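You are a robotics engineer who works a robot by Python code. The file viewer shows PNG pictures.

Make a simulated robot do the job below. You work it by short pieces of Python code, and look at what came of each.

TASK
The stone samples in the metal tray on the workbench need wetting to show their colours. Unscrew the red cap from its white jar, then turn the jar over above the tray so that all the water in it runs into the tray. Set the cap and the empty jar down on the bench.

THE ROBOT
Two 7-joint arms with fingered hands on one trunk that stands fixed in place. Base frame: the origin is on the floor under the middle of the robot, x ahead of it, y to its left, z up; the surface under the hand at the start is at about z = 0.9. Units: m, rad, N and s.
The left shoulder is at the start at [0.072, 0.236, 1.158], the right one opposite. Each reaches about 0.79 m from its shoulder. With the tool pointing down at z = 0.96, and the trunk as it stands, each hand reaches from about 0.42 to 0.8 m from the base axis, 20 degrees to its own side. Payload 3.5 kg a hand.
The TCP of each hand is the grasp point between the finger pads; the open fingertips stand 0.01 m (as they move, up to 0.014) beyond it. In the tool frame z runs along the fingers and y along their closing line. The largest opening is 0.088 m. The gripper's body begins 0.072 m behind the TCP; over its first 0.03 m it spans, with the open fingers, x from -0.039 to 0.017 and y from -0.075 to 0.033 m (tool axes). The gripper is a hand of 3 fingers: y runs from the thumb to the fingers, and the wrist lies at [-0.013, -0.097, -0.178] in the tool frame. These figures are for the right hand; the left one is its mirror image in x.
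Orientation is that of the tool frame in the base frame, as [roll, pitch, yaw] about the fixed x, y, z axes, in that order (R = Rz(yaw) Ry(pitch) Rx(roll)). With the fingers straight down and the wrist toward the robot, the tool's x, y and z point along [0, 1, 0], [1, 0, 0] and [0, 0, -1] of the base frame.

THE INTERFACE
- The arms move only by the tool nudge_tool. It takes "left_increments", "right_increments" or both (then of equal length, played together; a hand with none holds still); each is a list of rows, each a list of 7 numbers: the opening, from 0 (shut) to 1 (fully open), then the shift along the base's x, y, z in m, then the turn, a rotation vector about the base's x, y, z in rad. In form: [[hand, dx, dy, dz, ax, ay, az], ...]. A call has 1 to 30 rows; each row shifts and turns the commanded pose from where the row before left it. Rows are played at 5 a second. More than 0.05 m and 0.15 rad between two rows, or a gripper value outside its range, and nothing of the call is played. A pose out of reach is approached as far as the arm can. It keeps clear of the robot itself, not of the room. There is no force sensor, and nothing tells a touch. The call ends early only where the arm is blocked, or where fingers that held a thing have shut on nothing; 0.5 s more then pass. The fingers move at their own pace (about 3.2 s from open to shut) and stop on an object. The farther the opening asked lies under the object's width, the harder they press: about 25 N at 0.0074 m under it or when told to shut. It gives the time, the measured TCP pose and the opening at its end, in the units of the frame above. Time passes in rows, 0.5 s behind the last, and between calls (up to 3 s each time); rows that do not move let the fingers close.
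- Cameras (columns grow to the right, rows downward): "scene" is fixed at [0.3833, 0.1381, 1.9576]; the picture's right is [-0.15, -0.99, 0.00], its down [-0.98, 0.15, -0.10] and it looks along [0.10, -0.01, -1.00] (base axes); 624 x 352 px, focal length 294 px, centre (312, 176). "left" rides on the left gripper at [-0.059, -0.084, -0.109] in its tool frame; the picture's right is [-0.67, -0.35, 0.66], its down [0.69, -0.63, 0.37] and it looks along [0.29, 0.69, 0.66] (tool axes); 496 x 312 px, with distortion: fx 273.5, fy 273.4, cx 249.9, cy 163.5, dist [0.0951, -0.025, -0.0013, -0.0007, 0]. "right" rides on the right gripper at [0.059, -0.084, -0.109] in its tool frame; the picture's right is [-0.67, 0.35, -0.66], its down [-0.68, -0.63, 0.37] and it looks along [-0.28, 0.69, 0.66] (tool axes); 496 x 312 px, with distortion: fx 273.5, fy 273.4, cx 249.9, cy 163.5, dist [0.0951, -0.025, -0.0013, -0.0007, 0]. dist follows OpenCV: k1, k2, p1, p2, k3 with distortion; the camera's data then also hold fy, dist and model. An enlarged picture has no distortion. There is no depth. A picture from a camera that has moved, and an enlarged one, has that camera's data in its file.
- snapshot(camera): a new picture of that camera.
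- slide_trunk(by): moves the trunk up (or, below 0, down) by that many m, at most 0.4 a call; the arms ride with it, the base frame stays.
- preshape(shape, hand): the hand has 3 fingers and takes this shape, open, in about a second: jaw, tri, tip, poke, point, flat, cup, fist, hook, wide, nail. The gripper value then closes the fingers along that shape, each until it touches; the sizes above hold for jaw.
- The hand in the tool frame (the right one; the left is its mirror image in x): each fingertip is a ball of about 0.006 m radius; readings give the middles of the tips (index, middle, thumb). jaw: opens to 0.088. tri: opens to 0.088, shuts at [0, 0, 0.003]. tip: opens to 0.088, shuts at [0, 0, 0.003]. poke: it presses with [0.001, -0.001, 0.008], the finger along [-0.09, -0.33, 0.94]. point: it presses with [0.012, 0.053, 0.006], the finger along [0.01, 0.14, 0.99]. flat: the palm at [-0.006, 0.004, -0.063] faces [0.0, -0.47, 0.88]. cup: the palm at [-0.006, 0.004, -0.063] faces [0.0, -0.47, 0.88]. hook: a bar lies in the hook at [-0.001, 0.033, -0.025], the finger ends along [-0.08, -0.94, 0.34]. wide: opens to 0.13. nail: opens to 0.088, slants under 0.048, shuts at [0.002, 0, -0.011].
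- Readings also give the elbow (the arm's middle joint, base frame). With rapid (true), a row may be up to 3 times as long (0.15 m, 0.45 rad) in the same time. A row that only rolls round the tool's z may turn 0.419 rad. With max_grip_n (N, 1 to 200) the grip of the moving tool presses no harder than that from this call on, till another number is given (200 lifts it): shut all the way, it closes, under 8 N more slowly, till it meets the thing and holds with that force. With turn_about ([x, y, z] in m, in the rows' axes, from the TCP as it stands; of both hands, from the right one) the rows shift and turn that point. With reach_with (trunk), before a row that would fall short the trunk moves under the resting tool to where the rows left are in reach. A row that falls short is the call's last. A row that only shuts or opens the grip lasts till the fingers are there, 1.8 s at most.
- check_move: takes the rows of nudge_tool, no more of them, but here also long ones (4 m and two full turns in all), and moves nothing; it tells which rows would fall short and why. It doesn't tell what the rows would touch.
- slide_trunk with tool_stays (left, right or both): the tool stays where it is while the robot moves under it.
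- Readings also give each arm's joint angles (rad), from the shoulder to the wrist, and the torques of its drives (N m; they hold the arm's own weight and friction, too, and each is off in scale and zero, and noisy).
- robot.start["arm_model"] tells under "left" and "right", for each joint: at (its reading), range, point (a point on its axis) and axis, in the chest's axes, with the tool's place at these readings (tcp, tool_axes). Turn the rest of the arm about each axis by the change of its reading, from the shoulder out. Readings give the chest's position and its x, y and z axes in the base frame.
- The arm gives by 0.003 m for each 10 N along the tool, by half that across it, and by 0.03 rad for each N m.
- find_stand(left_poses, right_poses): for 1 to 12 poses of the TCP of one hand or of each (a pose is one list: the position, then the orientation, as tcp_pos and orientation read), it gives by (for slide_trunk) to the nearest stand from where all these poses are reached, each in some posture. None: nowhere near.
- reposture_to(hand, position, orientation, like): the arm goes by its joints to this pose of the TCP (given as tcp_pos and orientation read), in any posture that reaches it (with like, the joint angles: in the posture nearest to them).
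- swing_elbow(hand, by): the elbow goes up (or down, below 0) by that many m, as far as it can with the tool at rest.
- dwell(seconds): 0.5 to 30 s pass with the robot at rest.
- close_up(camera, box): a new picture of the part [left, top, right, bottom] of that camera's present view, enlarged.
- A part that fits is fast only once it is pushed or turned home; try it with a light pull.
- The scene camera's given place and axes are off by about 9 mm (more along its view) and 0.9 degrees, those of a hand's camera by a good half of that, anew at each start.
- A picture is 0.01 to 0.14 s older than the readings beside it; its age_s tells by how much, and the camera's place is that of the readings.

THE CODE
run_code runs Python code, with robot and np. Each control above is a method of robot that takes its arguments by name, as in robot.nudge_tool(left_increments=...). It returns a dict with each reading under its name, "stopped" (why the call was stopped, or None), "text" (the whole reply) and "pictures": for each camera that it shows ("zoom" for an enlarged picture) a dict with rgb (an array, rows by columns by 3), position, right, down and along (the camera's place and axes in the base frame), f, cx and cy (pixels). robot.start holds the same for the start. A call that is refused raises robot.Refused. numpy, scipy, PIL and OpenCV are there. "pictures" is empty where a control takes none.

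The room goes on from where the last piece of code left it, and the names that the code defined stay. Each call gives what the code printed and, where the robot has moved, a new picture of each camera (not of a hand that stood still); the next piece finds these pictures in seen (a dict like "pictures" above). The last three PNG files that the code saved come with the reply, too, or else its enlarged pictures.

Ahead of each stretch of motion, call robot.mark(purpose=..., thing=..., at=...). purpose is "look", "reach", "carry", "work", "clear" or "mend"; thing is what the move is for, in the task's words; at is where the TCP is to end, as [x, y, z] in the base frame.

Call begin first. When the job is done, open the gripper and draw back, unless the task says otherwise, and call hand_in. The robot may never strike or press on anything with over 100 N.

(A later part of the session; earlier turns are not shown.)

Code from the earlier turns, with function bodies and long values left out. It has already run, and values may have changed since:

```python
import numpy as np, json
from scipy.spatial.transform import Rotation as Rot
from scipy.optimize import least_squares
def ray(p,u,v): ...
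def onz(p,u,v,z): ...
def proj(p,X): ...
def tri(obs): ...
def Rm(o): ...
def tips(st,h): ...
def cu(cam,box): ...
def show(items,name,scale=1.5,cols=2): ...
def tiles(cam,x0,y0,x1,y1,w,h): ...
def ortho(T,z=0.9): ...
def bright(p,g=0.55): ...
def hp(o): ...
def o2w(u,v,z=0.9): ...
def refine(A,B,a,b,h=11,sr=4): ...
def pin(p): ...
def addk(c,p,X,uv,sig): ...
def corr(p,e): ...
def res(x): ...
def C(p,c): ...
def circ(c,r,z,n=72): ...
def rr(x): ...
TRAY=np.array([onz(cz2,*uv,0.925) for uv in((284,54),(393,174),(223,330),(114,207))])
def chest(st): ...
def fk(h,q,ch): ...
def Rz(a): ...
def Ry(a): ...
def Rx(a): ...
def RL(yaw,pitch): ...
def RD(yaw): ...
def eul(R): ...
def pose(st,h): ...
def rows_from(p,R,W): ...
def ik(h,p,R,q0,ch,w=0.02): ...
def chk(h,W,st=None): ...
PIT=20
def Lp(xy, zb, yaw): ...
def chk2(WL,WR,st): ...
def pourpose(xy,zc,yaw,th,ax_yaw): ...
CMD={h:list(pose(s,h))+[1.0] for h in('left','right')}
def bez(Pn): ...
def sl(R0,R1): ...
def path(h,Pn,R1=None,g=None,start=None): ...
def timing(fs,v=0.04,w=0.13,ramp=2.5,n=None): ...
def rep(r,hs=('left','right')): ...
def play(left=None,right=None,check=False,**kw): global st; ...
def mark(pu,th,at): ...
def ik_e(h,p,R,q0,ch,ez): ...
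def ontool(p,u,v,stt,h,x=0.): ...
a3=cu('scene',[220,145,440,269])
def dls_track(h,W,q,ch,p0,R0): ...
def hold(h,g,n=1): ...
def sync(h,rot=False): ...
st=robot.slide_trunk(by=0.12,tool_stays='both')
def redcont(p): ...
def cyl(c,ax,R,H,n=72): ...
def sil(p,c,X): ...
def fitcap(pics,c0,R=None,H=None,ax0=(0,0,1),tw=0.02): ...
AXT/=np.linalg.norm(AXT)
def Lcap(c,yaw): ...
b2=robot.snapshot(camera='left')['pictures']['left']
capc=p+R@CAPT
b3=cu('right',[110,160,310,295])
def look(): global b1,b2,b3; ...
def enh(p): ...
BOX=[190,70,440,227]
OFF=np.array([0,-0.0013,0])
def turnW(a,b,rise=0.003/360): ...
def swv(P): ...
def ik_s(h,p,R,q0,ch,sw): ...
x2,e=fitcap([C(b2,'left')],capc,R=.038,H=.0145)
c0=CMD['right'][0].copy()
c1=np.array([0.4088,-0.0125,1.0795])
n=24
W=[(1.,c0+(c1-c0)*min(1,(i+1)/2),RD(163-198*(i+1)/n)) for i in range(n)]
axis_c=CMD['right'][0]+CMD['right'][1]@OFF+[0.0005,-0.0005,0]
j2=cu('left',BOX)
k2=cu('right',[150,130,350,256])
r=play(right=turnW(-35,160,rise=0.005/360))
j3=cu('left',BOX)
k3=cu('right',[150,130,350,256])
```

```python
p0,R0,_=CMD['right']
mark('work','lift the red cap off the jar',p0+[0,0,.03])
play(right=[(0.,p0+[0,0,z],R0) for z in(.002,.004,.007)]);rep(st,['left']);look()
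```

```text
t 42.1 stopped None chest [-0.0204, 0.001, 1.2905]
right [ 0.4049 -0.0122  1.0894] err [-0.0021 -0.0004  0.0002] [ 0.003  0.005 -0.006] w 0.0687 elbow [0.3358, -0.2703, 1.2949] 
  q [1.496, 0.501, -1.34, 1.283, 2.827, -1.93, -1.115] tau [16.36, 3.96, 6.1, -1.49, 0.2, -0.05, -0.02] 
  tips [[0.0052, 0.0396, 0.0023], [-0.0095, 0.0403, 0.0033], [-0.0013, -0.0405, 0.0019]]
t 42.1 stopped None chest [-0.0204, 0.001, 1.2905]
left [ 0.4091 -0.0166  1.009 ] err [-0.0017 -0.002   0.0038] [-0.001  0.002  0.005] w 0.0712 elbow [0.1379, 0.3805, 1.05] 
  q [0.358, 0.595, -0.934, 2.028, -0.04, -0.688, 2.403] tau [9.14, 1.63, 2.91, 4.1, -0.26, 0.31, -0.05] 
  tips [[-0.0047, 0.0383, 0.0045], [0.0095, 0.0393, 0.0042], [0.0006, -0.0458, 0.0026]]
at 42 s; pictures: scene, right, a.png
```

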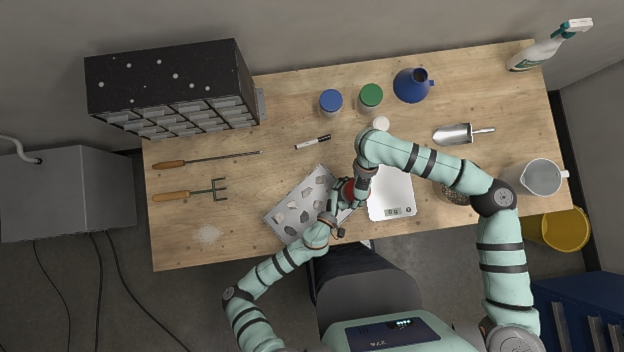

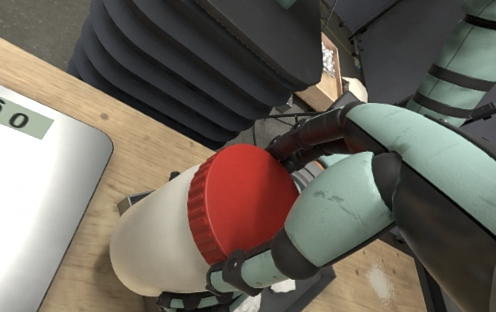

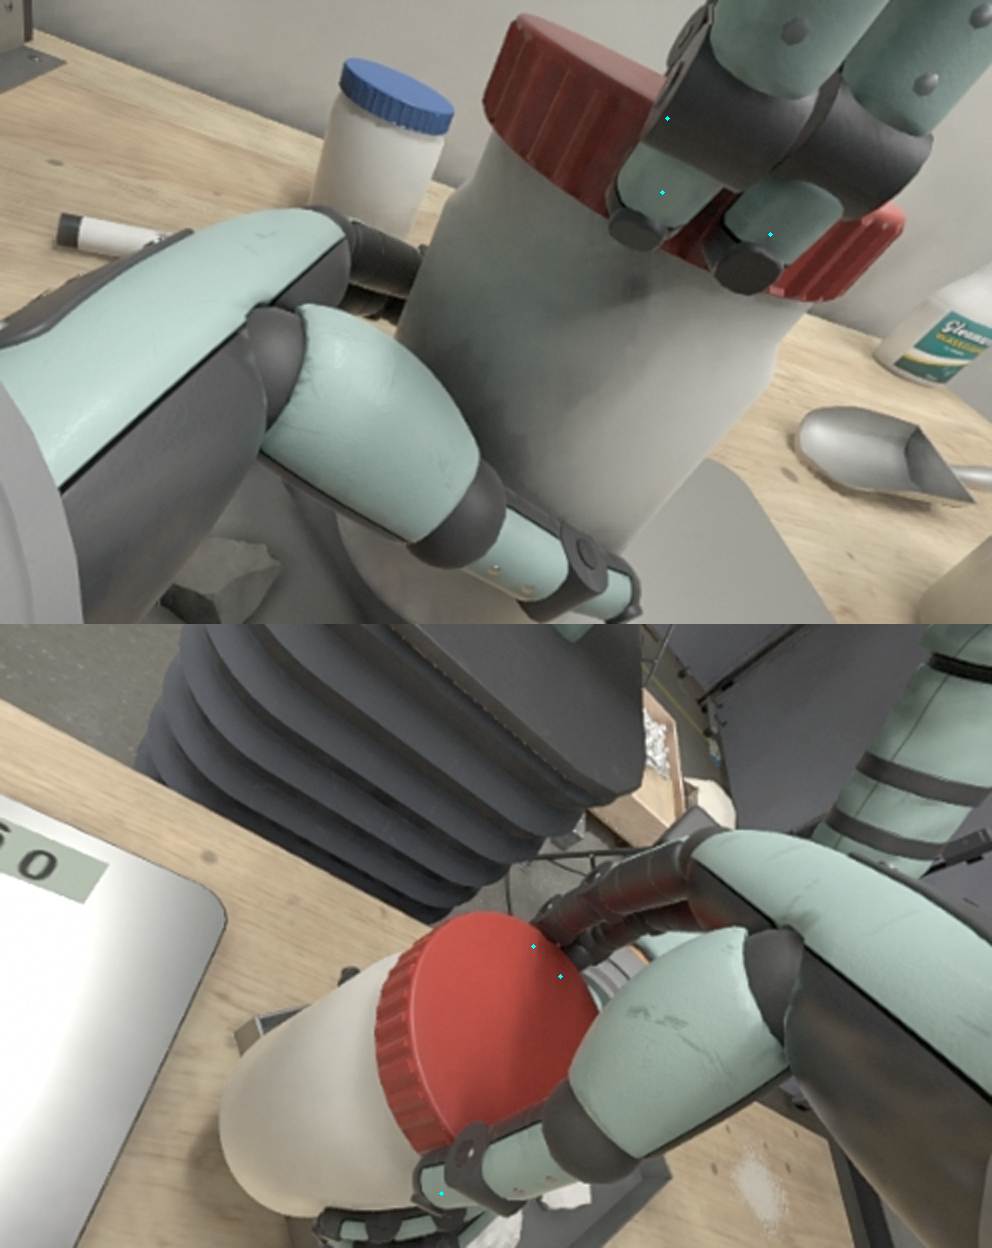

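```python
sync('right');p0,R0,_=CMD['right']
goal=np.array([0.51,-0.07,1.10])
b=bez([p0,p0+[0,0,.06],[0.47,-0.05,1.135],goal])
def f(t):
    u=np.clip((t-.12)/.88,0,1);return (0.,b(t),RD(160-85*u))
W=[f(t) for t in timing([f],v=0.02,w=0.14,ramp=2)]
print(np.round([w[1] for w in W],3))
mark('carry','red cap',goal)
play(right=W);rep(st,['left']);look()
b1=cu('scene',[300,160,404,219]);show([bright(b1,.8)],'b.png',2)
```

```text
[[ 0.405 -0.012  1.094]
 [ 0.408 -0.014  1.108]
 [ 0.412 -0.016  1.117]
 [ 0.418 -0.02   1.124]
 [ 0.426 -0.024  1.128]
 [ 0.435 -0.029  1.13 ]
 [ 0.445 -0.035  1.13 ]
 [ 0.456 -0.041  1.129]
 [ 0.467 -0.047  1.125]
 [ 0.478 -0.053  1.121]
 [ 0.489 -0.059  1.115]
 [ 0.5   -0.065  1.108]
 [ 0.508 -0.069  1.102]
 [ 0.51  -0.07   1.1  ]]
t 46.0 stopped None chest [-0.0206, 0.0004, 1.2897]
right [ 0.5127 -0.0686  1.0994] err [ 0.0027  0.0014 -0.0006] [ 0.002  0.001 -0.001] w 0.0687 elbow [0.3035, -0.3762, 1.3141] 
  q [1.447, 0.874, -1.367, 1.522, 2.185, -0.997, -0.239] tau [15.39, 4.47, 6.56, -1.78, -0.06, 0.17, -0.03] 
  tips [[0.0052, 0.0396, 0.0023], [-0.0099, 0.0401, 0.0025], [-0.0003, -0.0407, 0.0019]]
t 46.0 stopped None chest [-0.0206, 0.0004, 1.2897]
left [ 0.409  -0.0171  1.0082] err [-0.0018 -0.0025  0.003 ] [0.005 0.002 0.005] w 0.0713 elbow [0.1399, 0.3798, 1.049] 
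  q [0.36, 0.597, -0.934, 2.032, -0.037, -0.693, 2.403] tau [9.49, 1.81, 3.01, 3.9, -0.26, 0.32, -0.01] 
  tips [[-0.0047, 0.0383, 0.0045], [0.0095, 0.0393, 0.0042], [0.0006, -0.0458, 0.0026]]
at 46 s; pictures: scene, right, a.png, b.png
```

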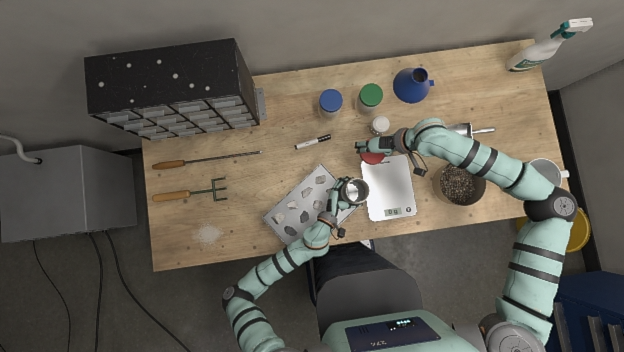

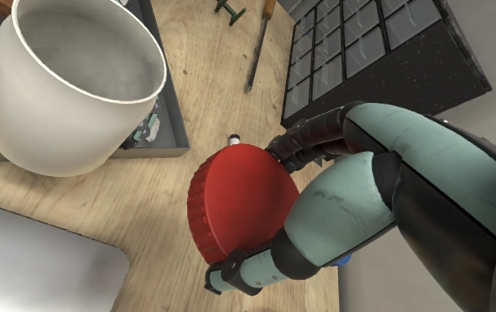

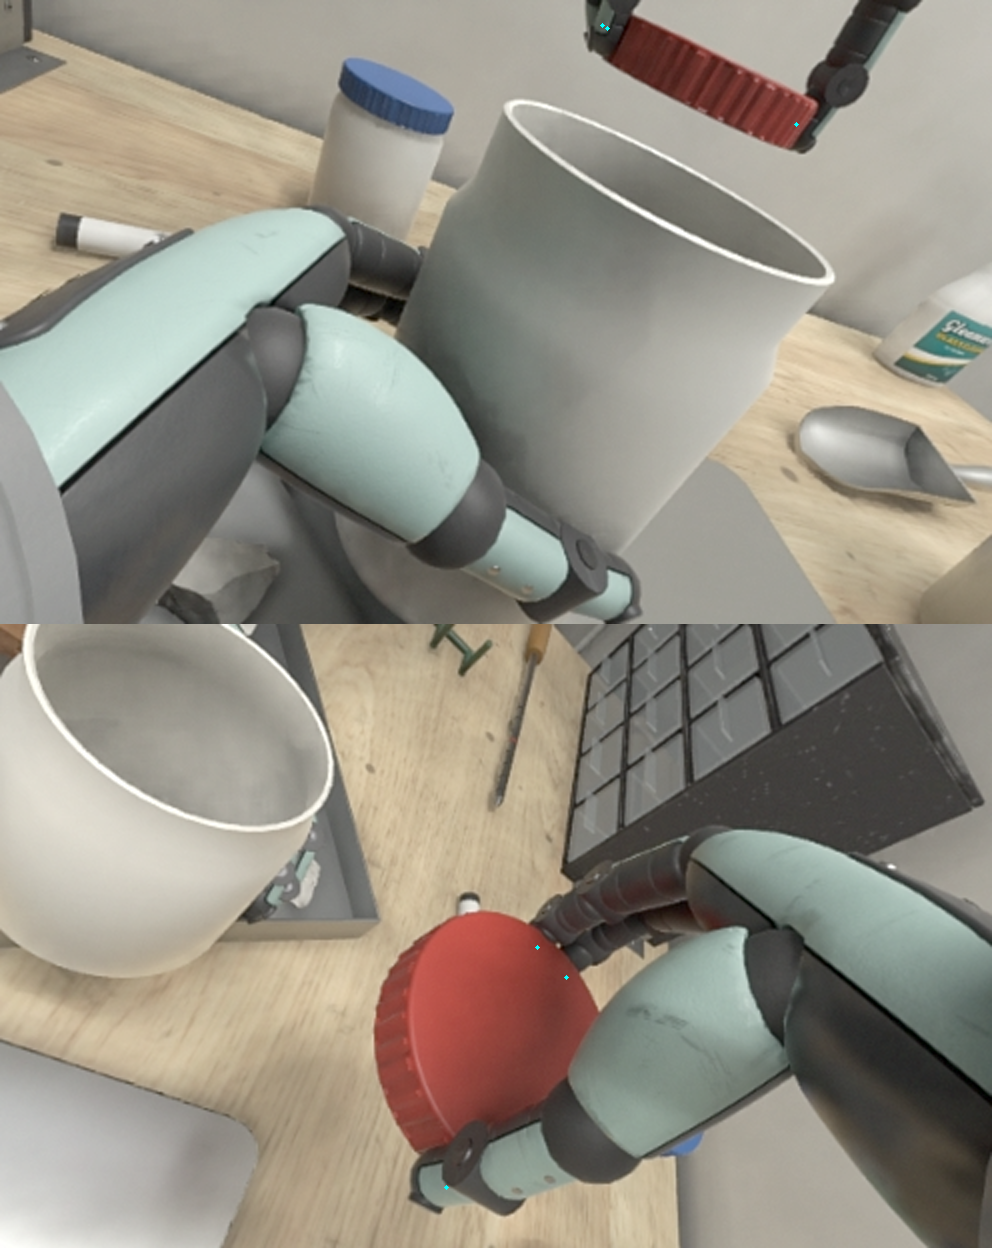

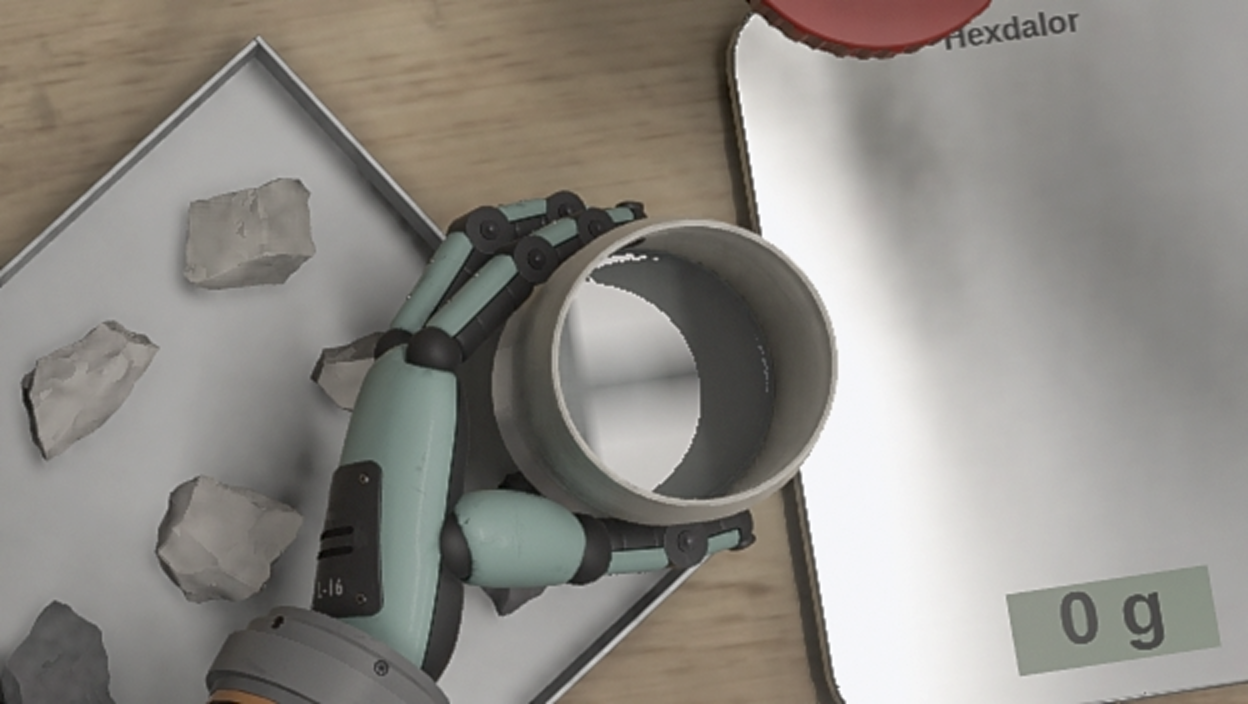

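```python
cb1,cb2,cb3=C(b1,'scene'),C(b2,'left'),C(b3,'right')
rim=[(cb1,[(836,363),(552,363),(694,220),(694,506),(795,262),(594,464)]),(cb2,[(504,108),(833,275),(660,152),(640,222),(800,284),(530,100)]),(cb3,[(334,140),(260,208),(22,40),(130,176),(290,55)])]
def rr(x):
    X=cyl(x[:3],[0,0,1],x[3],0);return np.concatenate([sil(p,(np.array(U)+.5)/2-.5,X) for p,U in rim])*1000
o=least_squares(rr,[.409,-.014,1.08,.035],x_scale=.01);print(o.x,np.round(o.fun,1));rimc=o.x[:3];RR=o.x[3]
for z in np.arange(.90,1.05,.01): print(round(z,2),[round(np.linalg.norm(onz(cb1,u/2,v/2,z)[:2]-rimc[:2]),4) for u,v in((775,378),(700,395))])
pl,Rl=pose(st,'left');RIMT=Rl.T@(rimc-pl);print(RIMT)
ca3=C(a3,'scene');T2=np.array([onz(ca3,u/2,v/2,.925) for u,v in((575,104),(797,342),(458,661))]);T2=np.vstack([T2,T2[0]+T2[2]-T2[1]]);print(T2,T2.mean(0),T2-TRAY)
print('stones',np.round([onz(ca3,u/2,v/2,.912)[:2] for u,v in((560,342),(480,408),(493,268),(412,340),(625,410),(545,485))],3))
```

```text
[ 0.4076 -0.012   1.0799  0.0355] [-0.3 -0.1 -0.   0.1  0.2  0.2 -0.9  1.5 -0.   1.2  0.7 -0.5  0.6 -0.7 -1.2  0.6  0.4]
0.9 [np.float64(0.0538), np.float64(0.0311)]
0.91 [np.float64(0.0519), np.float64(0.0294)]
0.92 [np.float64(0.05), np.float64(0.0278)]
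0.93 [np.float64(0.0481), np.float64(0.0262)]
0.94 [np.float64(0.0462), np.float64(0.0246)]
0.95 [np.float64(0.0443), np.float64(0.023)]
0.96 [np.float64(0.0424), np.float64(0.0214)]
0.97 [np.float64(0.0405), np.float64(0.0198)]
0.98 [np.float64(0.0386), np.float64(0.0183)]
0.99 [np.float64(0.0368), np.float64(0.0168)]
1.0 [np.float64(0.0349), np.float64(0.0153)]
1.01 [np.float64(0.033), np.float64(0.0139)]
1.02 [np.float64(0.0312), np.float64(0.0126)]
1.03 [np.float64(0.0293), np.float64(0.0113)]
1.04 [np.float64(0.0275), np.float64(0.0102)]
1.05 [np.float64(0.0257), np.float64(0.0093)]
[-0.0654 -0.0004 -0.0298]
[[ 0.5239  0.0734  0.925 ]
 [ 0.36   -0.0393  0.925 ]
 [ 0.2018  0.1912  0.925 ]
 [ 0.3656  0.3038  0.925 ]] [0.3628 0.1323 0.925 ] [[ 0.0019 -0.0046  0.    ]
 [ 0.0026 -0.0072  0.    ]
 [-0.0016 -0.007   0.    ]
 [-0.0005 -0.0049  0.    ]]
stones [[0.38  0.103]
 [0.348 0.158]
 [0.431 0.138]
 [0.395 0.193]
 [0.334 0.07 ]
 [0.296 0.125]]
at 46 s; pictures: none, as the robot has not moved
```

```python
from scipy.interpolate import PchipInterpolator
sync('left');pl,Rl0,_=CMD['left']
LIPXY=np.array([0.385,0.147])
lipz=PchipInterpolator([0,30,60,90,120,150,180],[1.075,1.056,1.016,0.98,0.985,0.999,1.012])
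def make(yaw,ay):
    lipT=RIMT+RL(yaw,PIT).T@(RR*Rz(ay-90)[:,0]);a=Rz(ay)[:,0]
    def pp(th,y=yaw,lip=None):
        R=Rot.from_rotvec(a*np.radians(th)).as_matrix()@RL(y,PIT);lip=np.r_[LIPXY,lipz(th)] if lip is None else lip
        return (0.,lip-R@lipT,R)
    l0=pl+Rl0@lipT
    def f(t):
        th=45*np.clip((t-.3)/.7,0,1)**1.6;u=1-(1-t)**1.5
        return pp(th,-78+(yaw+78)*u,np.r_[l0[:2]+(LIPXY-l0[:2])*u,lipz(th)+(l0[2]-lipz(0))*(1-u)])
    return pp,[f(t) for t in timing([f],v=0.025,w=0.12,ramp=2.5)]
def lows(p,R):
    c=p+R@RIMT;ax=R@AXT
    jar=min(cyl(c,ax,RR,0)[:,2].min(),cyl(c-ax*.022,ax,.0415,.088)[:,2].min())
    return dict(jar=jar,thumb=(p+R@[0,-.046,0])[2]-.009,fing=(p+R@[.015,.05,-.03])[2]-.01,cam=(p+R@[-.059,-.084,-.109])[2]-.03,wrist=(p+R@[.013,-.097,-.178])[2]-.06)
for yaw,ay in((-88,-56),(-82,-52),(-84,-50),(-80,-56),(-90,-52)):
    pp,W1=make(yaw,ay);TH=list(range(52,173,8));W2=[pp(t) for t in TH]
    print(yaw,ay,len(W1),chk('left',W1+W2,st)[:200])
    out=dls_track('left',W1+W2,st['left_joint angles'],chest(st),0,0)
    for k,((g,p,R),(q,P,e)) in enumerate(zip(W1+W2,out)):
        if k%3==0 or k==len(out)-1: print('  ',k,TH[k-len(W1)] if k>=len(W1) else '',np.round(q,2),np.round(P[3],3),np.round(P[5],3),{a:round(float(b),3) for a,b in lows(p,R).items()} if ay==-56 and yaw==-88 else '')
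```

```text
-88 -56 14 every row is in reach
   0  [ 0.36  0.61 -0.93  2.02 -0.04 -0.65  2.4 ] [0.138 0.386 1.053] [0.279 0.136 1.057] {'jar': 0.97, 'thumb': 0.999, 'fing': 0.994, 'cam': 1.071, 'wrist': 0.997}
   3  [ 0.36  0.82 -0.91  2.03 -0.02 -0.43  2.39] [0.13  0.438 1.089] [0.29  0.202 1.055] {'jar': 0.968, 'thumb': 0.997, 'fing': 0.993, 'cam': 1.069, 'wrist': 0.995}
   6  [ 0.32  0.99 -0.84  1.99 -0.14 -0.16  2.31] [0.113 0.475 1.124] [0.304 0.272 1.055] {'jar': 0.963, 'thumb': 0.992, 'fing': 1.002, 'cam': 1.064, 'wrist': 0.995}
   9  [ 0.23  1.02 -0.68  1.92 -0.35  0.01  2.12] [0.092 0.484 1.127] [0.314 0.317 1.056] {'jar': 0.958, 'thumb': 0.983, 'fing': 1.024, 'cam': 1.049, 'wrist': 0.996}
   12  [ 0.14  0.96 -0.55  1.89 -0.53  0.1   1.93] [0.074 0.476 1.109] [0.316 0.331 1.052] {'jar': 0.956, 'thumb': 0.974, 'fing': 1.039, 'cam': 1.028, 'wrist': 0.991}
   15 60 [ 0.06  0.83 -0.43  1.87 -0.71  0.18  1.69] [0.056 0.454 1.08 ] [0.311 0.329 1.041] {'jar': 0.956, 'thumb': 0.966, 'fing': 1.049, 'cam': 1.001, 'wrist': 0.981}
   18 84 [-0.04  0.61 -0.26  1.85 -0.92  0.39  1.23] [0.026 0.407 1.038] [0.3   0.321 1.022] {'jar': 0.965, 'thumb': 0.96, 'fing': 1.057, 'cam': 0.96, 'wrist': 0.962}
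   21 108 [-0.1   0.49 -0.17  1.93 -1.04  0.54  0.81] [0.006 0.379 1.022] [0.285 0.311 1.029] {'jar': 0.982, 'thumb': 0.99, 'fing': 1.084, 'cam': 0.951, 'wrist': 0.969}
   24 132 [-0.16  0.42 -0.14  2.   -1.13  0.69  0.39] [-0.012  0.359  1.013] [0.269 0.3   1.036] {'jar': 0.99, 'thumb': 1.024, 'fing': 1.099, 'cam': 0.95, 'wrist': 0.976}
   27 156 [-0.2   0.38 -0.14  2.06 -1.2   0.83 -0.04] [-0.026  0.348  1.011] [0.254 0.29  1.039] {'jar': 1.002, 'thumb': 1.056, 'fing': 1.098, 'cam': 0.955, 'wrist': 0.98}
   29 172 [-0.22  0.38 -0.15  2.08 -1.25  0.92 -0.34] [-0.033  0.346  1.011] [0.246 0.285 1.037] {'jar': 1.009, 'thumb': 1.07, 'fing': 1.086, 'cam': 0.959, 'wrist': 0.977}
-82 -52 14 every row is in reach
   0  [ 0.36  0.61 -0.93  2.02 -0.04 -0.66  2.4 ] [0.138 0.385 1.052] [0.279 0.135 1.057] 
   3  [ 0.33  0.8  -0.89  2.05 -0.04 -0.48  2.4 ] [0.123 0.434 1.082] [0.284 0.198 1.055] 
   6  [ 0.26  0.96 -0.79  2.03 -0.15 -0.27  2.34] [0.101 0.471 1.113] [0.292 0.264 1.055] 
   9  [ 0.15  0.99 -0.63  1.97 -0.4  -0.11  2.19] [0.076 0.48  1.115] [0.298 0.309 1.054] 
   12  [ 0.07  0.91 -0.49  1.93 -0.61 -0.    2.01] [0.055 0.468 1.095] [0.299 0.323 1.047] 
   15 60 [-0.01  0.76 -0.37  1.91 -0.82  0.12  1.77] [0.036 0.439 1.063] [0.296 0.321 1.035] 
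   18 84 [-0.1   0.5  -0.19  1.87 -1.04  0.4   1.26] [0.008 0.38  1.022] [0.288 0.314 1.015] 
   21 108 [-0.14  0.38 -0.11  1.94 -1.13  0.57  0.82] [-0.008  0.35   1.009] [0.275 0.305 1.022] 
   24 132 [-0.19  0.32 -0.09  2.01 -1.2   0.72  0.38] [-0.022  0.333  1.005] [0.262 0.294 1.031] 
   27 156 [-0.22  0.31 -0.11  2.07 -1.27  0.85 -0.04] [-0.033  0.328  1.005] [0.249 0.284 1.037] 
   29 172 [-0.24  0.32 -0.14  2.09 -1.31  0.92 -0.32] [-0.039  0.329  1.006] [0.242 0.279 1.036] 
-84 -50 14 every row is in reach
   0  [ 0.36  0.61 -0.93  2.02 -0.04 -0.66  2.4 ] [0.138 0.386 1.052] [0.279 0.136 1.057] 
   3  [ 0.33  0.81 -0.89  2.05 -0.03 -0.46  2.4 ] [0.125 0.436 1.085] [0.286 0.2   1.055] 
   6  [ 0.28  0.98 -0.81  2.02 -0.13 -0.24  2.34] [0.105 0.474 1.119] [0.295 0.268 1.057] 
   9  [ 0.19  1.04 -0.68  1.98 -0.35 -0.11  2.18] [0.084 0.487 1.128] [0.301 0.312 1.06 ] 
   12  [ 0.11  0.99 -0.56  1.95 -0.55 -0.05  2.02] [0.066 0.481 1.114] [0.301 0.326 1.056] 
   15 60 [ 0.04  0.87 -0.45  1.94 -0.76  0.01  1.83] [0.048 0.462 1.087] [0.295 0.322 1.046] 
   18 84 [-0.08  0.62 -0.27  1.93 -1.05  0.22  1.42] [0.013 0.408 1.039] [0.283 0.312 1.028] 
   21 108 [-0.15  0.46 -0.17  2.01 -1.19  0.39  0.97] [-0.011  0.37   1.018] [0.267 0.298 1.035] 
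   24 132 [-0.21  0.35 -0.14  2.08 -1.26  0.55  0.5 ] [-0.03   0.34   1.008] [0.25  0.284 1.041] 
   27 156 [-0.26  0.3  -0.15  2.13 -1.31  0.7   0.02] [-0.045  0.325  1.006] [0.235 0.271 1.042] 
   29 172 [-0.28  0.29 -0.17  2.13 -1.33  0.79 -0.3 ] [-0.052  0.32   1.006] [0.228 0.265 1.038] 
-80 -56 14 every row is in reach
   0  [ 0.36  0.61 -0.93  2.02 -0.04 -0.66  2.4 ] [0.137 0.385 1.052] [0.279 0.135 1.057] 
   3  [ 0.32  0.79 -0.88  2.05 -0.04 -0.5   2.41] [0.121 0.432 1.08 ] [0.283 0.196 1.055] 
   6  [ 0.24  0.93 -0.77  2.03 -0.18 -0.28  2.35] [0.096 0.466 1.105] [0.29  0.261 1.052] 
   9  [ 0.11  0.91 -0.58  1.95 -0.46 -0.08  2.19] [0.066 0.467 1.096] [0.297 0.304 1.045] 
   12  [ 0.02  0.78 -0.41  1.89 -0.69  0.1   1.96] [0.044 0.444 1.068] [0.3   0.32  1.033] 
   15 60 [-0.04  0.6  -0.26  1.84 -0.87  0.31  1.65] [0.027 0.404 1.036] [0.301 0.32  1.017] 
   18 84 [-0.08  0.39 -0.11  1.77 -1.    0.62  1.08] [0.013 0.353 1.009] [0.298 0.319 0.995] 
   21 108 [-0.1   0.33 -0.06  1.82 -1.06  0.81  0.65] [0.006 0.336 1.004] [0.292 0.315 1.003] 
   24 132 [-0.13  0.32 -0.05  1.89 -1.14  0.96  0.26] [-0.002  0.333  1.003] [0.284 0.309 1.016] 
   27 156 [-0.15  0.34 -0.08  1.96 -1.22  1.08 -0.12] [-0.009  0.338  1.005] [0.275 0.303 1.029] 
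   29 172 [-0.16  0.36 -0.1   1.99 -1.28  1.14 -0.37] [-0.014  0.344  1.008] [0.269 0.299 1.033] 
-90 -52 14 every row is in reach
   0  [ 0.36  0.61 -0.93  2.02 -0.04 -0.65  2.4 ] [0.138 0.386 1.053] [0.279 0.136 1.057] 
   3  [ 0.36  0.83 -0.91  2.03 -0.02 -0.41  2.39] [0.131 0.44  1.092] [0.292 0.204 1.055] 
   6  [ 0.34  1.02 -0.86  1.99 -0.11 -0.15  2.3 ] [0.118 0.479 1.132] [0.307 0.276 1.058] 
   9  [ 0.28  1.09 -0.75  1.94 -0.3  -0.01  2.13] [0.101 0.493 1.146] [0.316 0.321 1.065] 
   12  [ 0.21  1.06 -0.64  1.93 -0.47  0.02  1.97] [0.086 0.492 1.137] [0.315 0.334 1.065] 
   15 60 [ 0.13  0.98 -0.55  1.93 -0.64  0.02  1.79] [0.07  0.479 1.113] [0.308 0.328 1.058] 
   18 84 [-0.01  0.78 -0.39  1.95 -0.93  0.11  1.46] [0.036 0.444 1.068] [0.291 0.315 1.041] 
   21 108 [-0.11  0.62 -0.28  2.04 -1.14  0.23  1.09] [0.005 0.41  1.04 ] [0.27  0.298 1.048] 
   24 132 [-0.19  0.46 -0.2   2.11 -1.26  0.41  0.61] [-0.023  0.368  1.019] [0.249 0.282 1.051] 
   27 156 [-0.26  0.35 -0.19  2.16 -1.3   0.59  0.07] [-0.045  0.338  1.01 ] [0.231 0.268 1.048] 
   29 172 [-0.29  0.31 -0.19  2.15 -1.31  0.71 -0.29] [-0.056  0.326  1.009] [0.222 0.261 1.04 ]
at 46 s; pictures: scene
```

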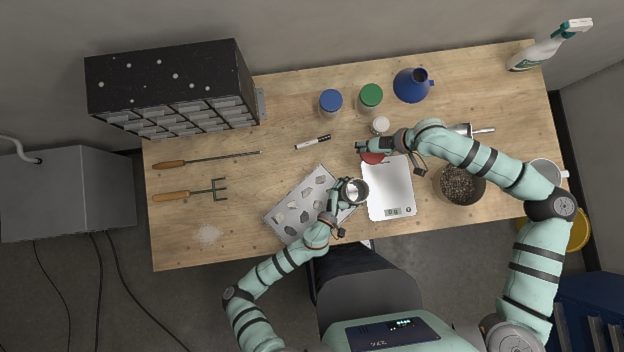

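```python
pp,W1=make(-88,-56)
mark('carry','open white jar, to above the tray',W1[-1][1])
play(left=W1)
def tray_look():
    global b1,b3
    b1=cu('scene',[240,160,400,265]);b3=robot.snapshot(camera='right')['pictures']['right']
    p,R=pose(st,'left');X=np.vstack([cyl(p+R@RIMT,R@AXT,RR,0,36),T2,T2.mean(0)-[0,0,.025]])
    show([(C(b1,'scene'),X)],'b.png',2)
tray_look()
```

```text
t 49.2 stopped None chest [-0.0195, 0.0008, 1.2898]
left [0.4485 0.1854 1.0116] err [-0.0006  0.0011  0.0015] [-0.     0.006  0.007] w 0.0713 elbow [0.0721, 0.4792, 1.1114] 
  q [0.131, 0.969, -0.543, 1.908, -0.489, 0.084, 1.876] tau [8.23, 7.48, 4.14, 2.93, 0.1, 0.23, -0.03] 
  tips [[-0.0047, 0.0383, 0.0045], [0.0095, 0.0393, 0.0042], [0.001, -0.0455, 0.0022]]
at 49 s; pictures: scene, left, b.png
```

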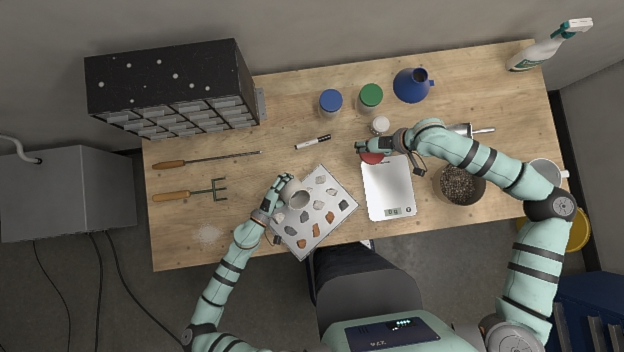

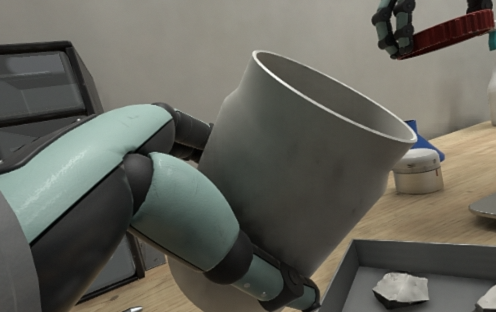

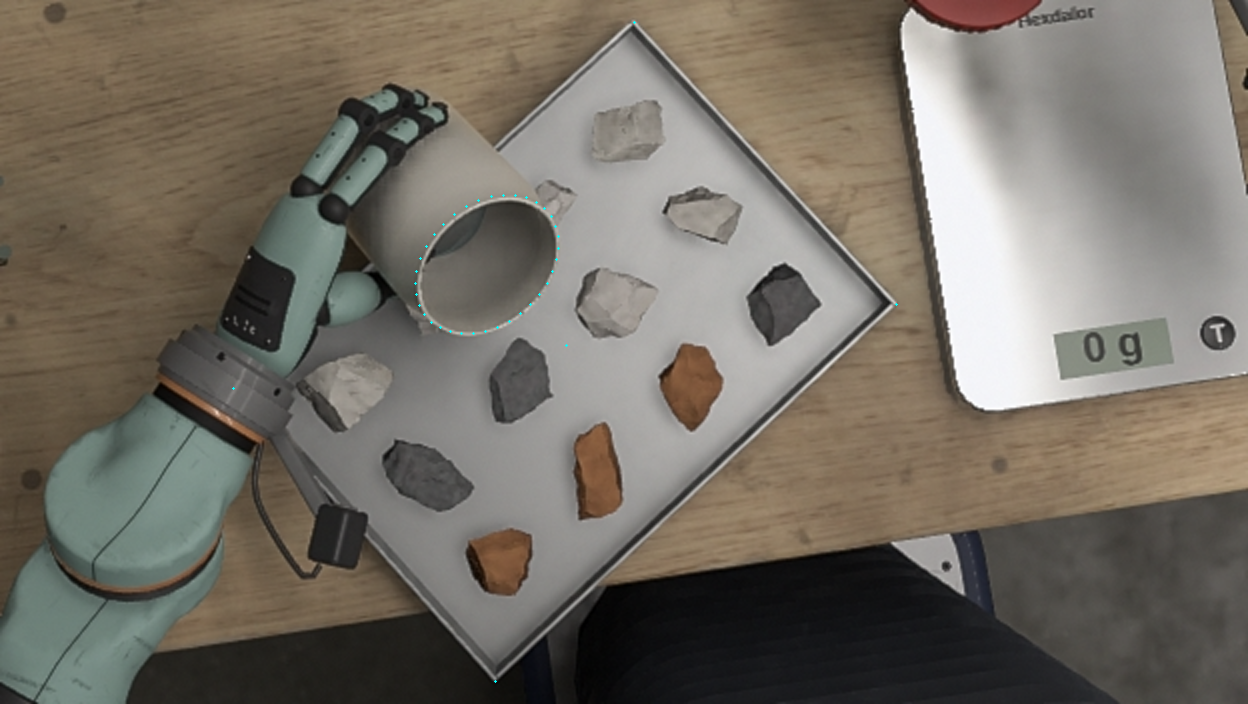

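```python
lipz=PchipInterpolator([0,30,60,90,120,150,180],[1.075,1.056,1.016,0.981,0.989,1.004,1.016])
TH=45+np.cumsum([3,5,6,6,5,4,3,2.5]+[2]*14+[2.5,2.5,3,3,3,3,3,2]);print(TH)
W2=[pp(t) for t in TH]
mark('work','pour the water from the jar into the tray',pp(170)[1])
play(left=W2);tray_look();show([bright(b3,.8)],'a.png',2)
```

```text
[ 48.   53.   59.   65.   70.   74.   77.   79.5  81.5  83.5  85.5  87.5  89.5  91.5  93.5  95.5  97.5  99.5 101.5 103.5 105.5 107.5 110.  112.5 115.5 118.5
 121.5 124.5 127.5 129.5]
t 55.5 stopped None chest [-0.0209, 0.0013, 1.2904]
left [0.4179 0.1641 1.0643] err [0.0016 0.002  0.0001] [-0.006 -0.003  0.005] w 0.0713 elbow [-0.013, 0.3653, 1.0168] 
  q [-0.155, 0.44, -0.14, 2.018, -1.101, 0.648, 0.445] tau [4.71, 3.28, 1.99, 4.23, 0.44, 0.22, -0.03] 
  tips [[-0.0047, 0.0383, 0.0045], [0.0095, 0.0393, 0.0042], [0.001, -0.0455, 0.0022]]
at 56 s; pictures: scene, left, b.png, a.png
```

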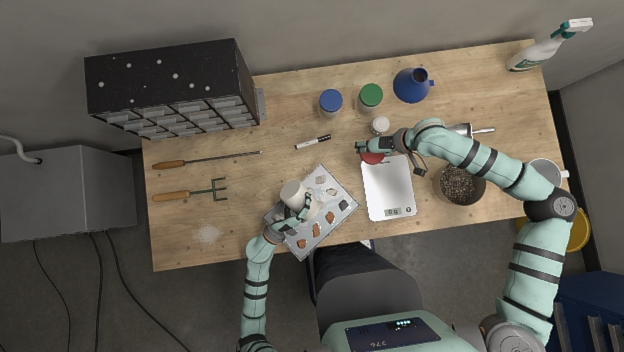

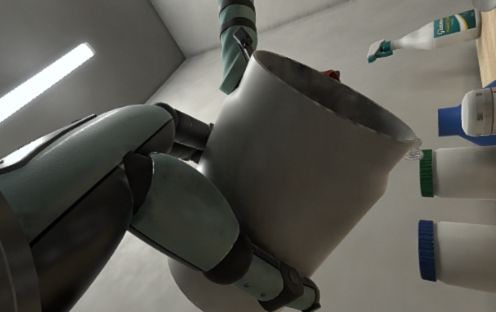

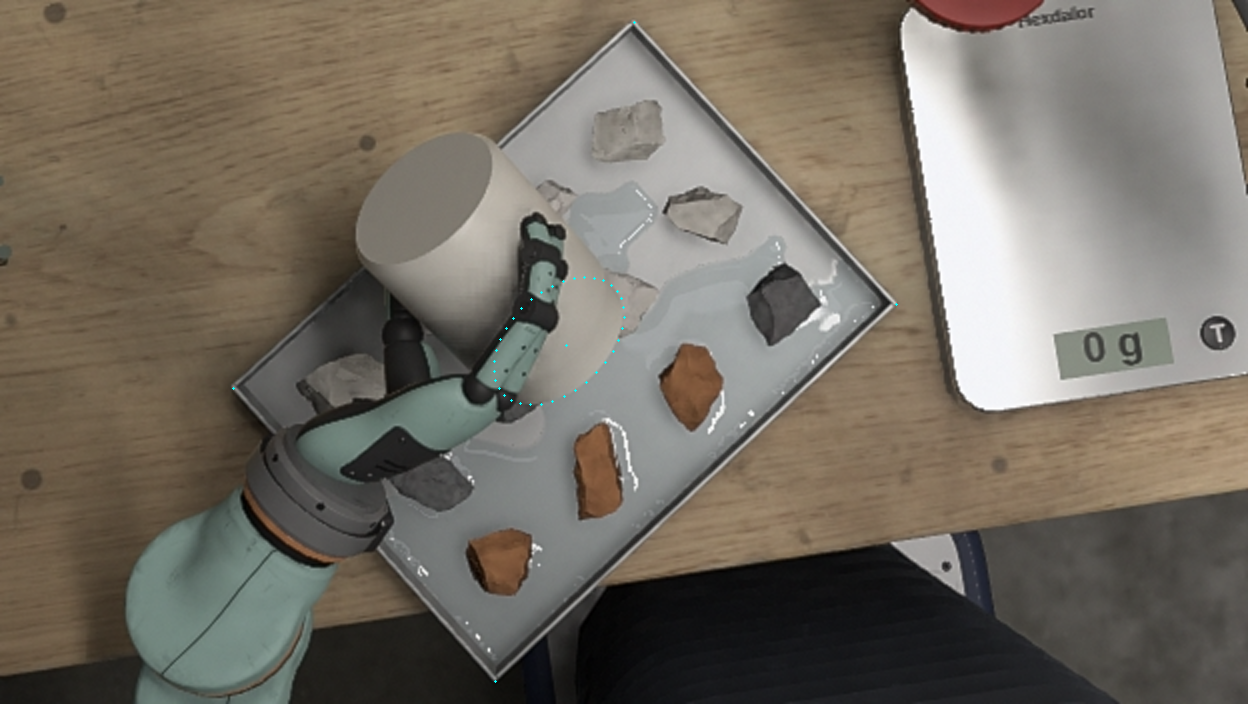

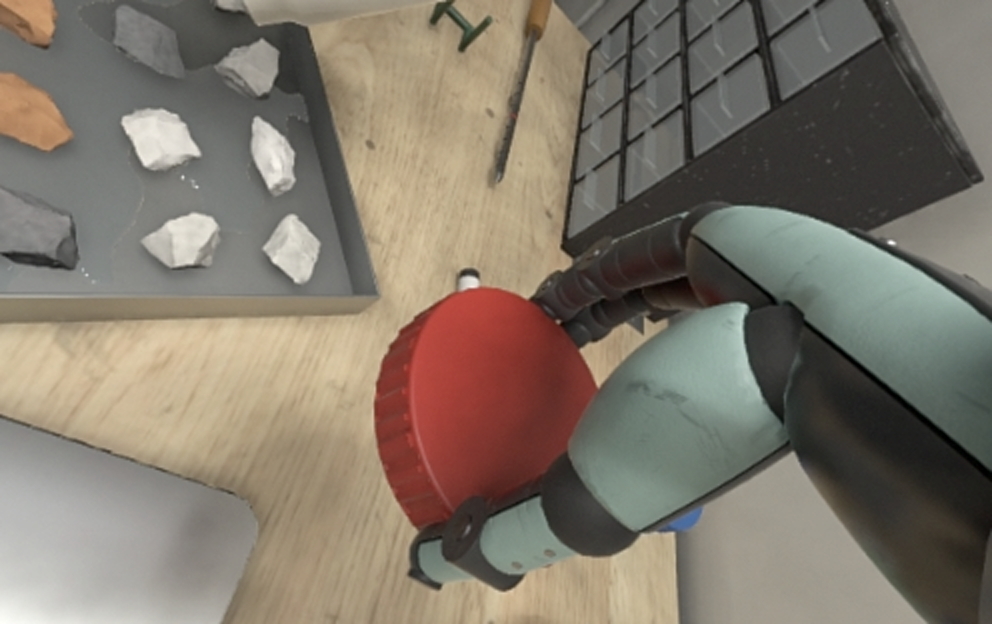

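```python
TH=[133,139,146,153,160,167,173,176]
W3=[pp(t) for t in TH]+[pp(176)]*8
mark('work','turn the jar over above the tray to drain it',pp(176)[1])
play(left=W3);tray_look()
d1=cu('left',[230,30,470,181]);show([bright(d1,.7),bright(b3,.8)],'a.png',2,1)
```

```text
t 58.9 stopped None chest [-0.0211, 0.0012, 1.2907]
left [0.3645 0.1277 1.088 ] err [-0.0002  0.0004 -0.0004] [-0.001 -0.002 -0.005] w 0.0713 elbow [-0.0359, 0.3478, 1.0141] 
  q [-0.229, 0.387, -0.157, 2.096, -1.257, 0.93, -0.4] tau [3.74, 2.68, 1.66, 4.34, 0.45, 0.11, -0.04] 
  tips [[-0.0047, 0.0383, 0.0045], [0.0095, 0.0393, 0.0042], [0.001, -0.0455, 0.0022]]
at 59 s; pictures: scene, left, b.png, a.png
```

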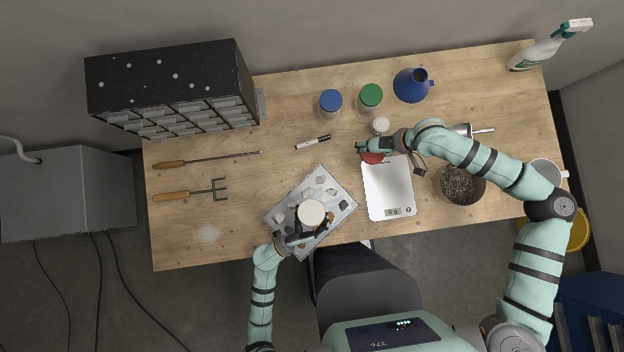

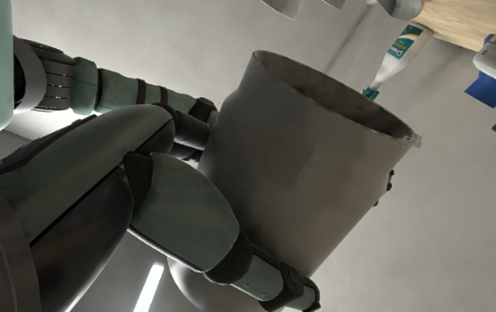

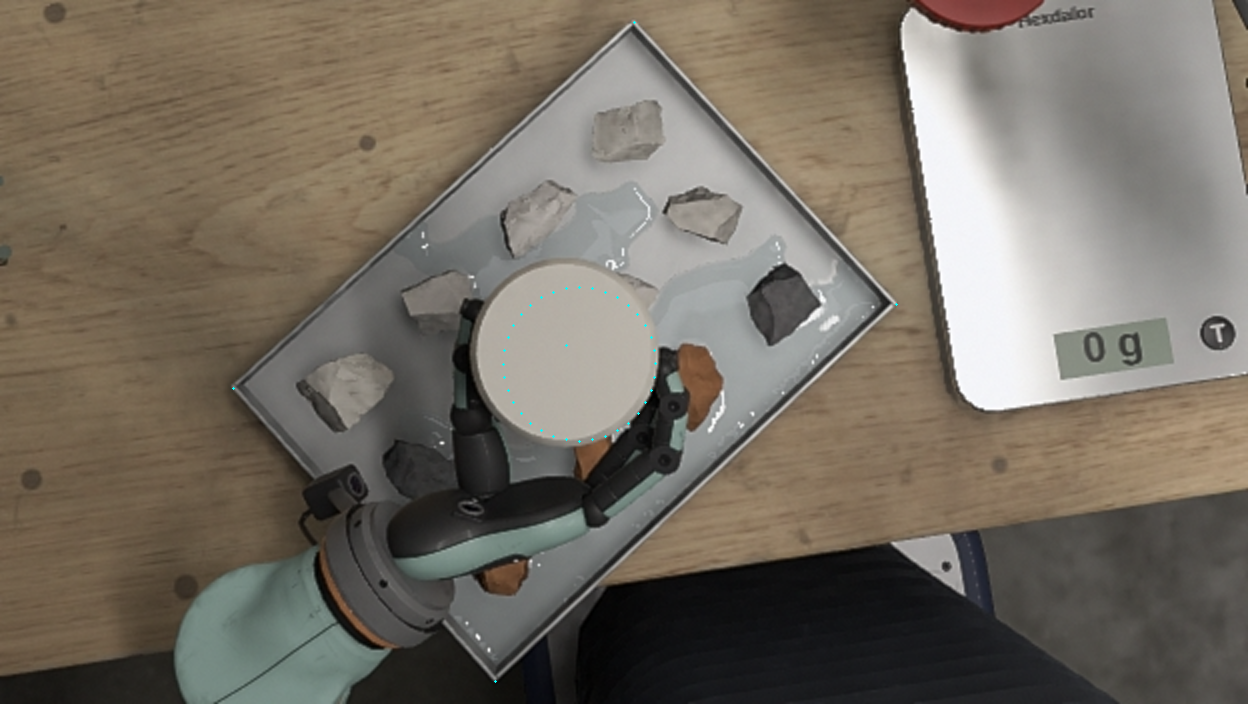

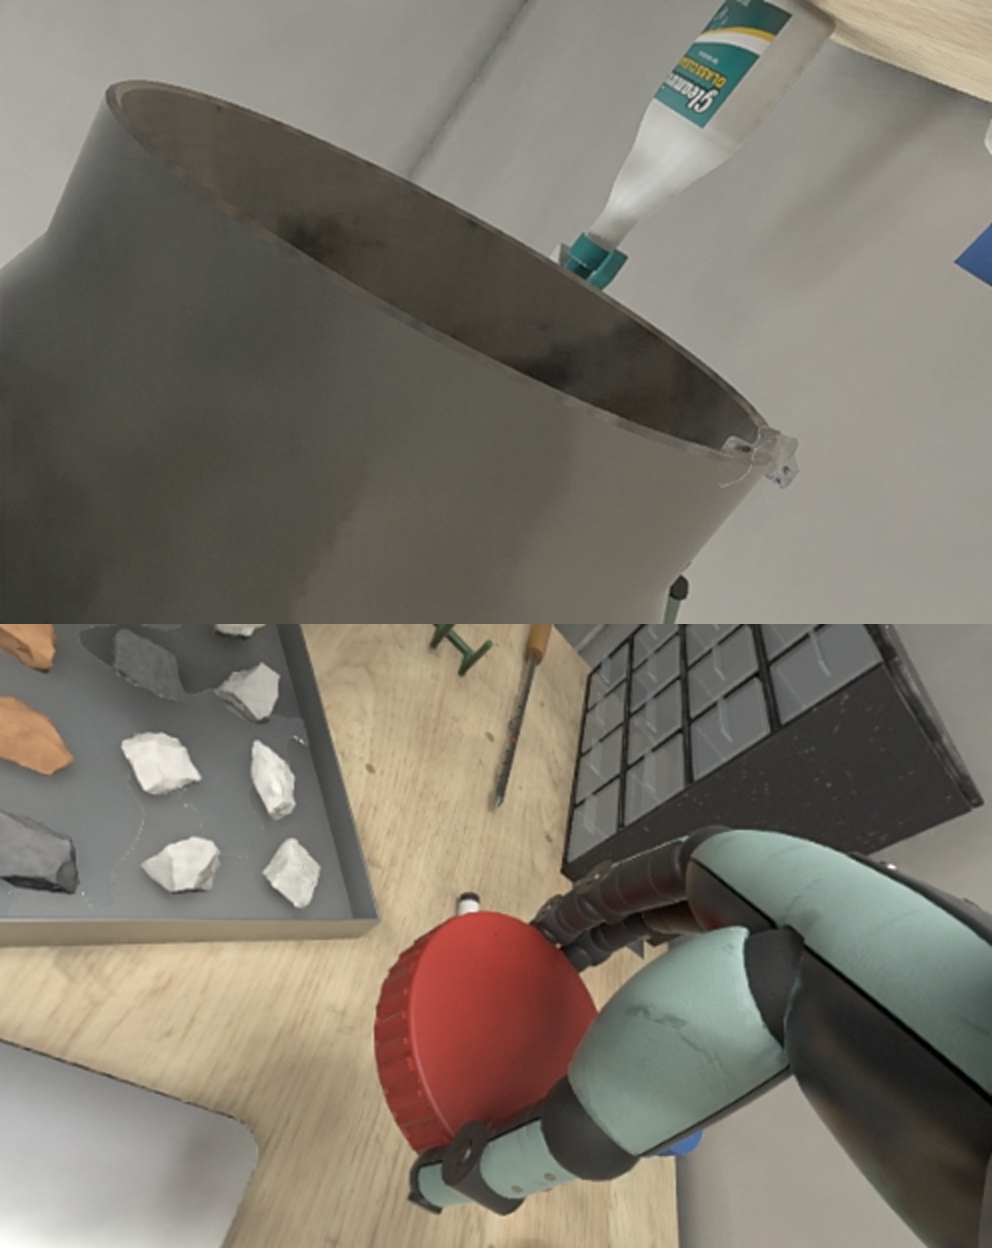

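```python
e1=cu('scene',[180,160,284,219]);e2=cu('right',[195,0,278,52]);e3=cu('right',[150,130,350,290])
pr,Rr=pose(st,'right')
x,e=fitcap([C(b2,'left'),C(e3,'right')],pr+[0,0,.005],R=.038);print(x,e,Rr.T@(x[:3]-pr))
show([e1,e2],'a.png',2,1)
```

```text
[ 0.5131 -0.0673  1.1049 -0.0112  0.0342  0.038   0.0143] 4.682883438679452 [-0.0008  0.0032 -0.0056]
at 59 s; pictures: a.png
```

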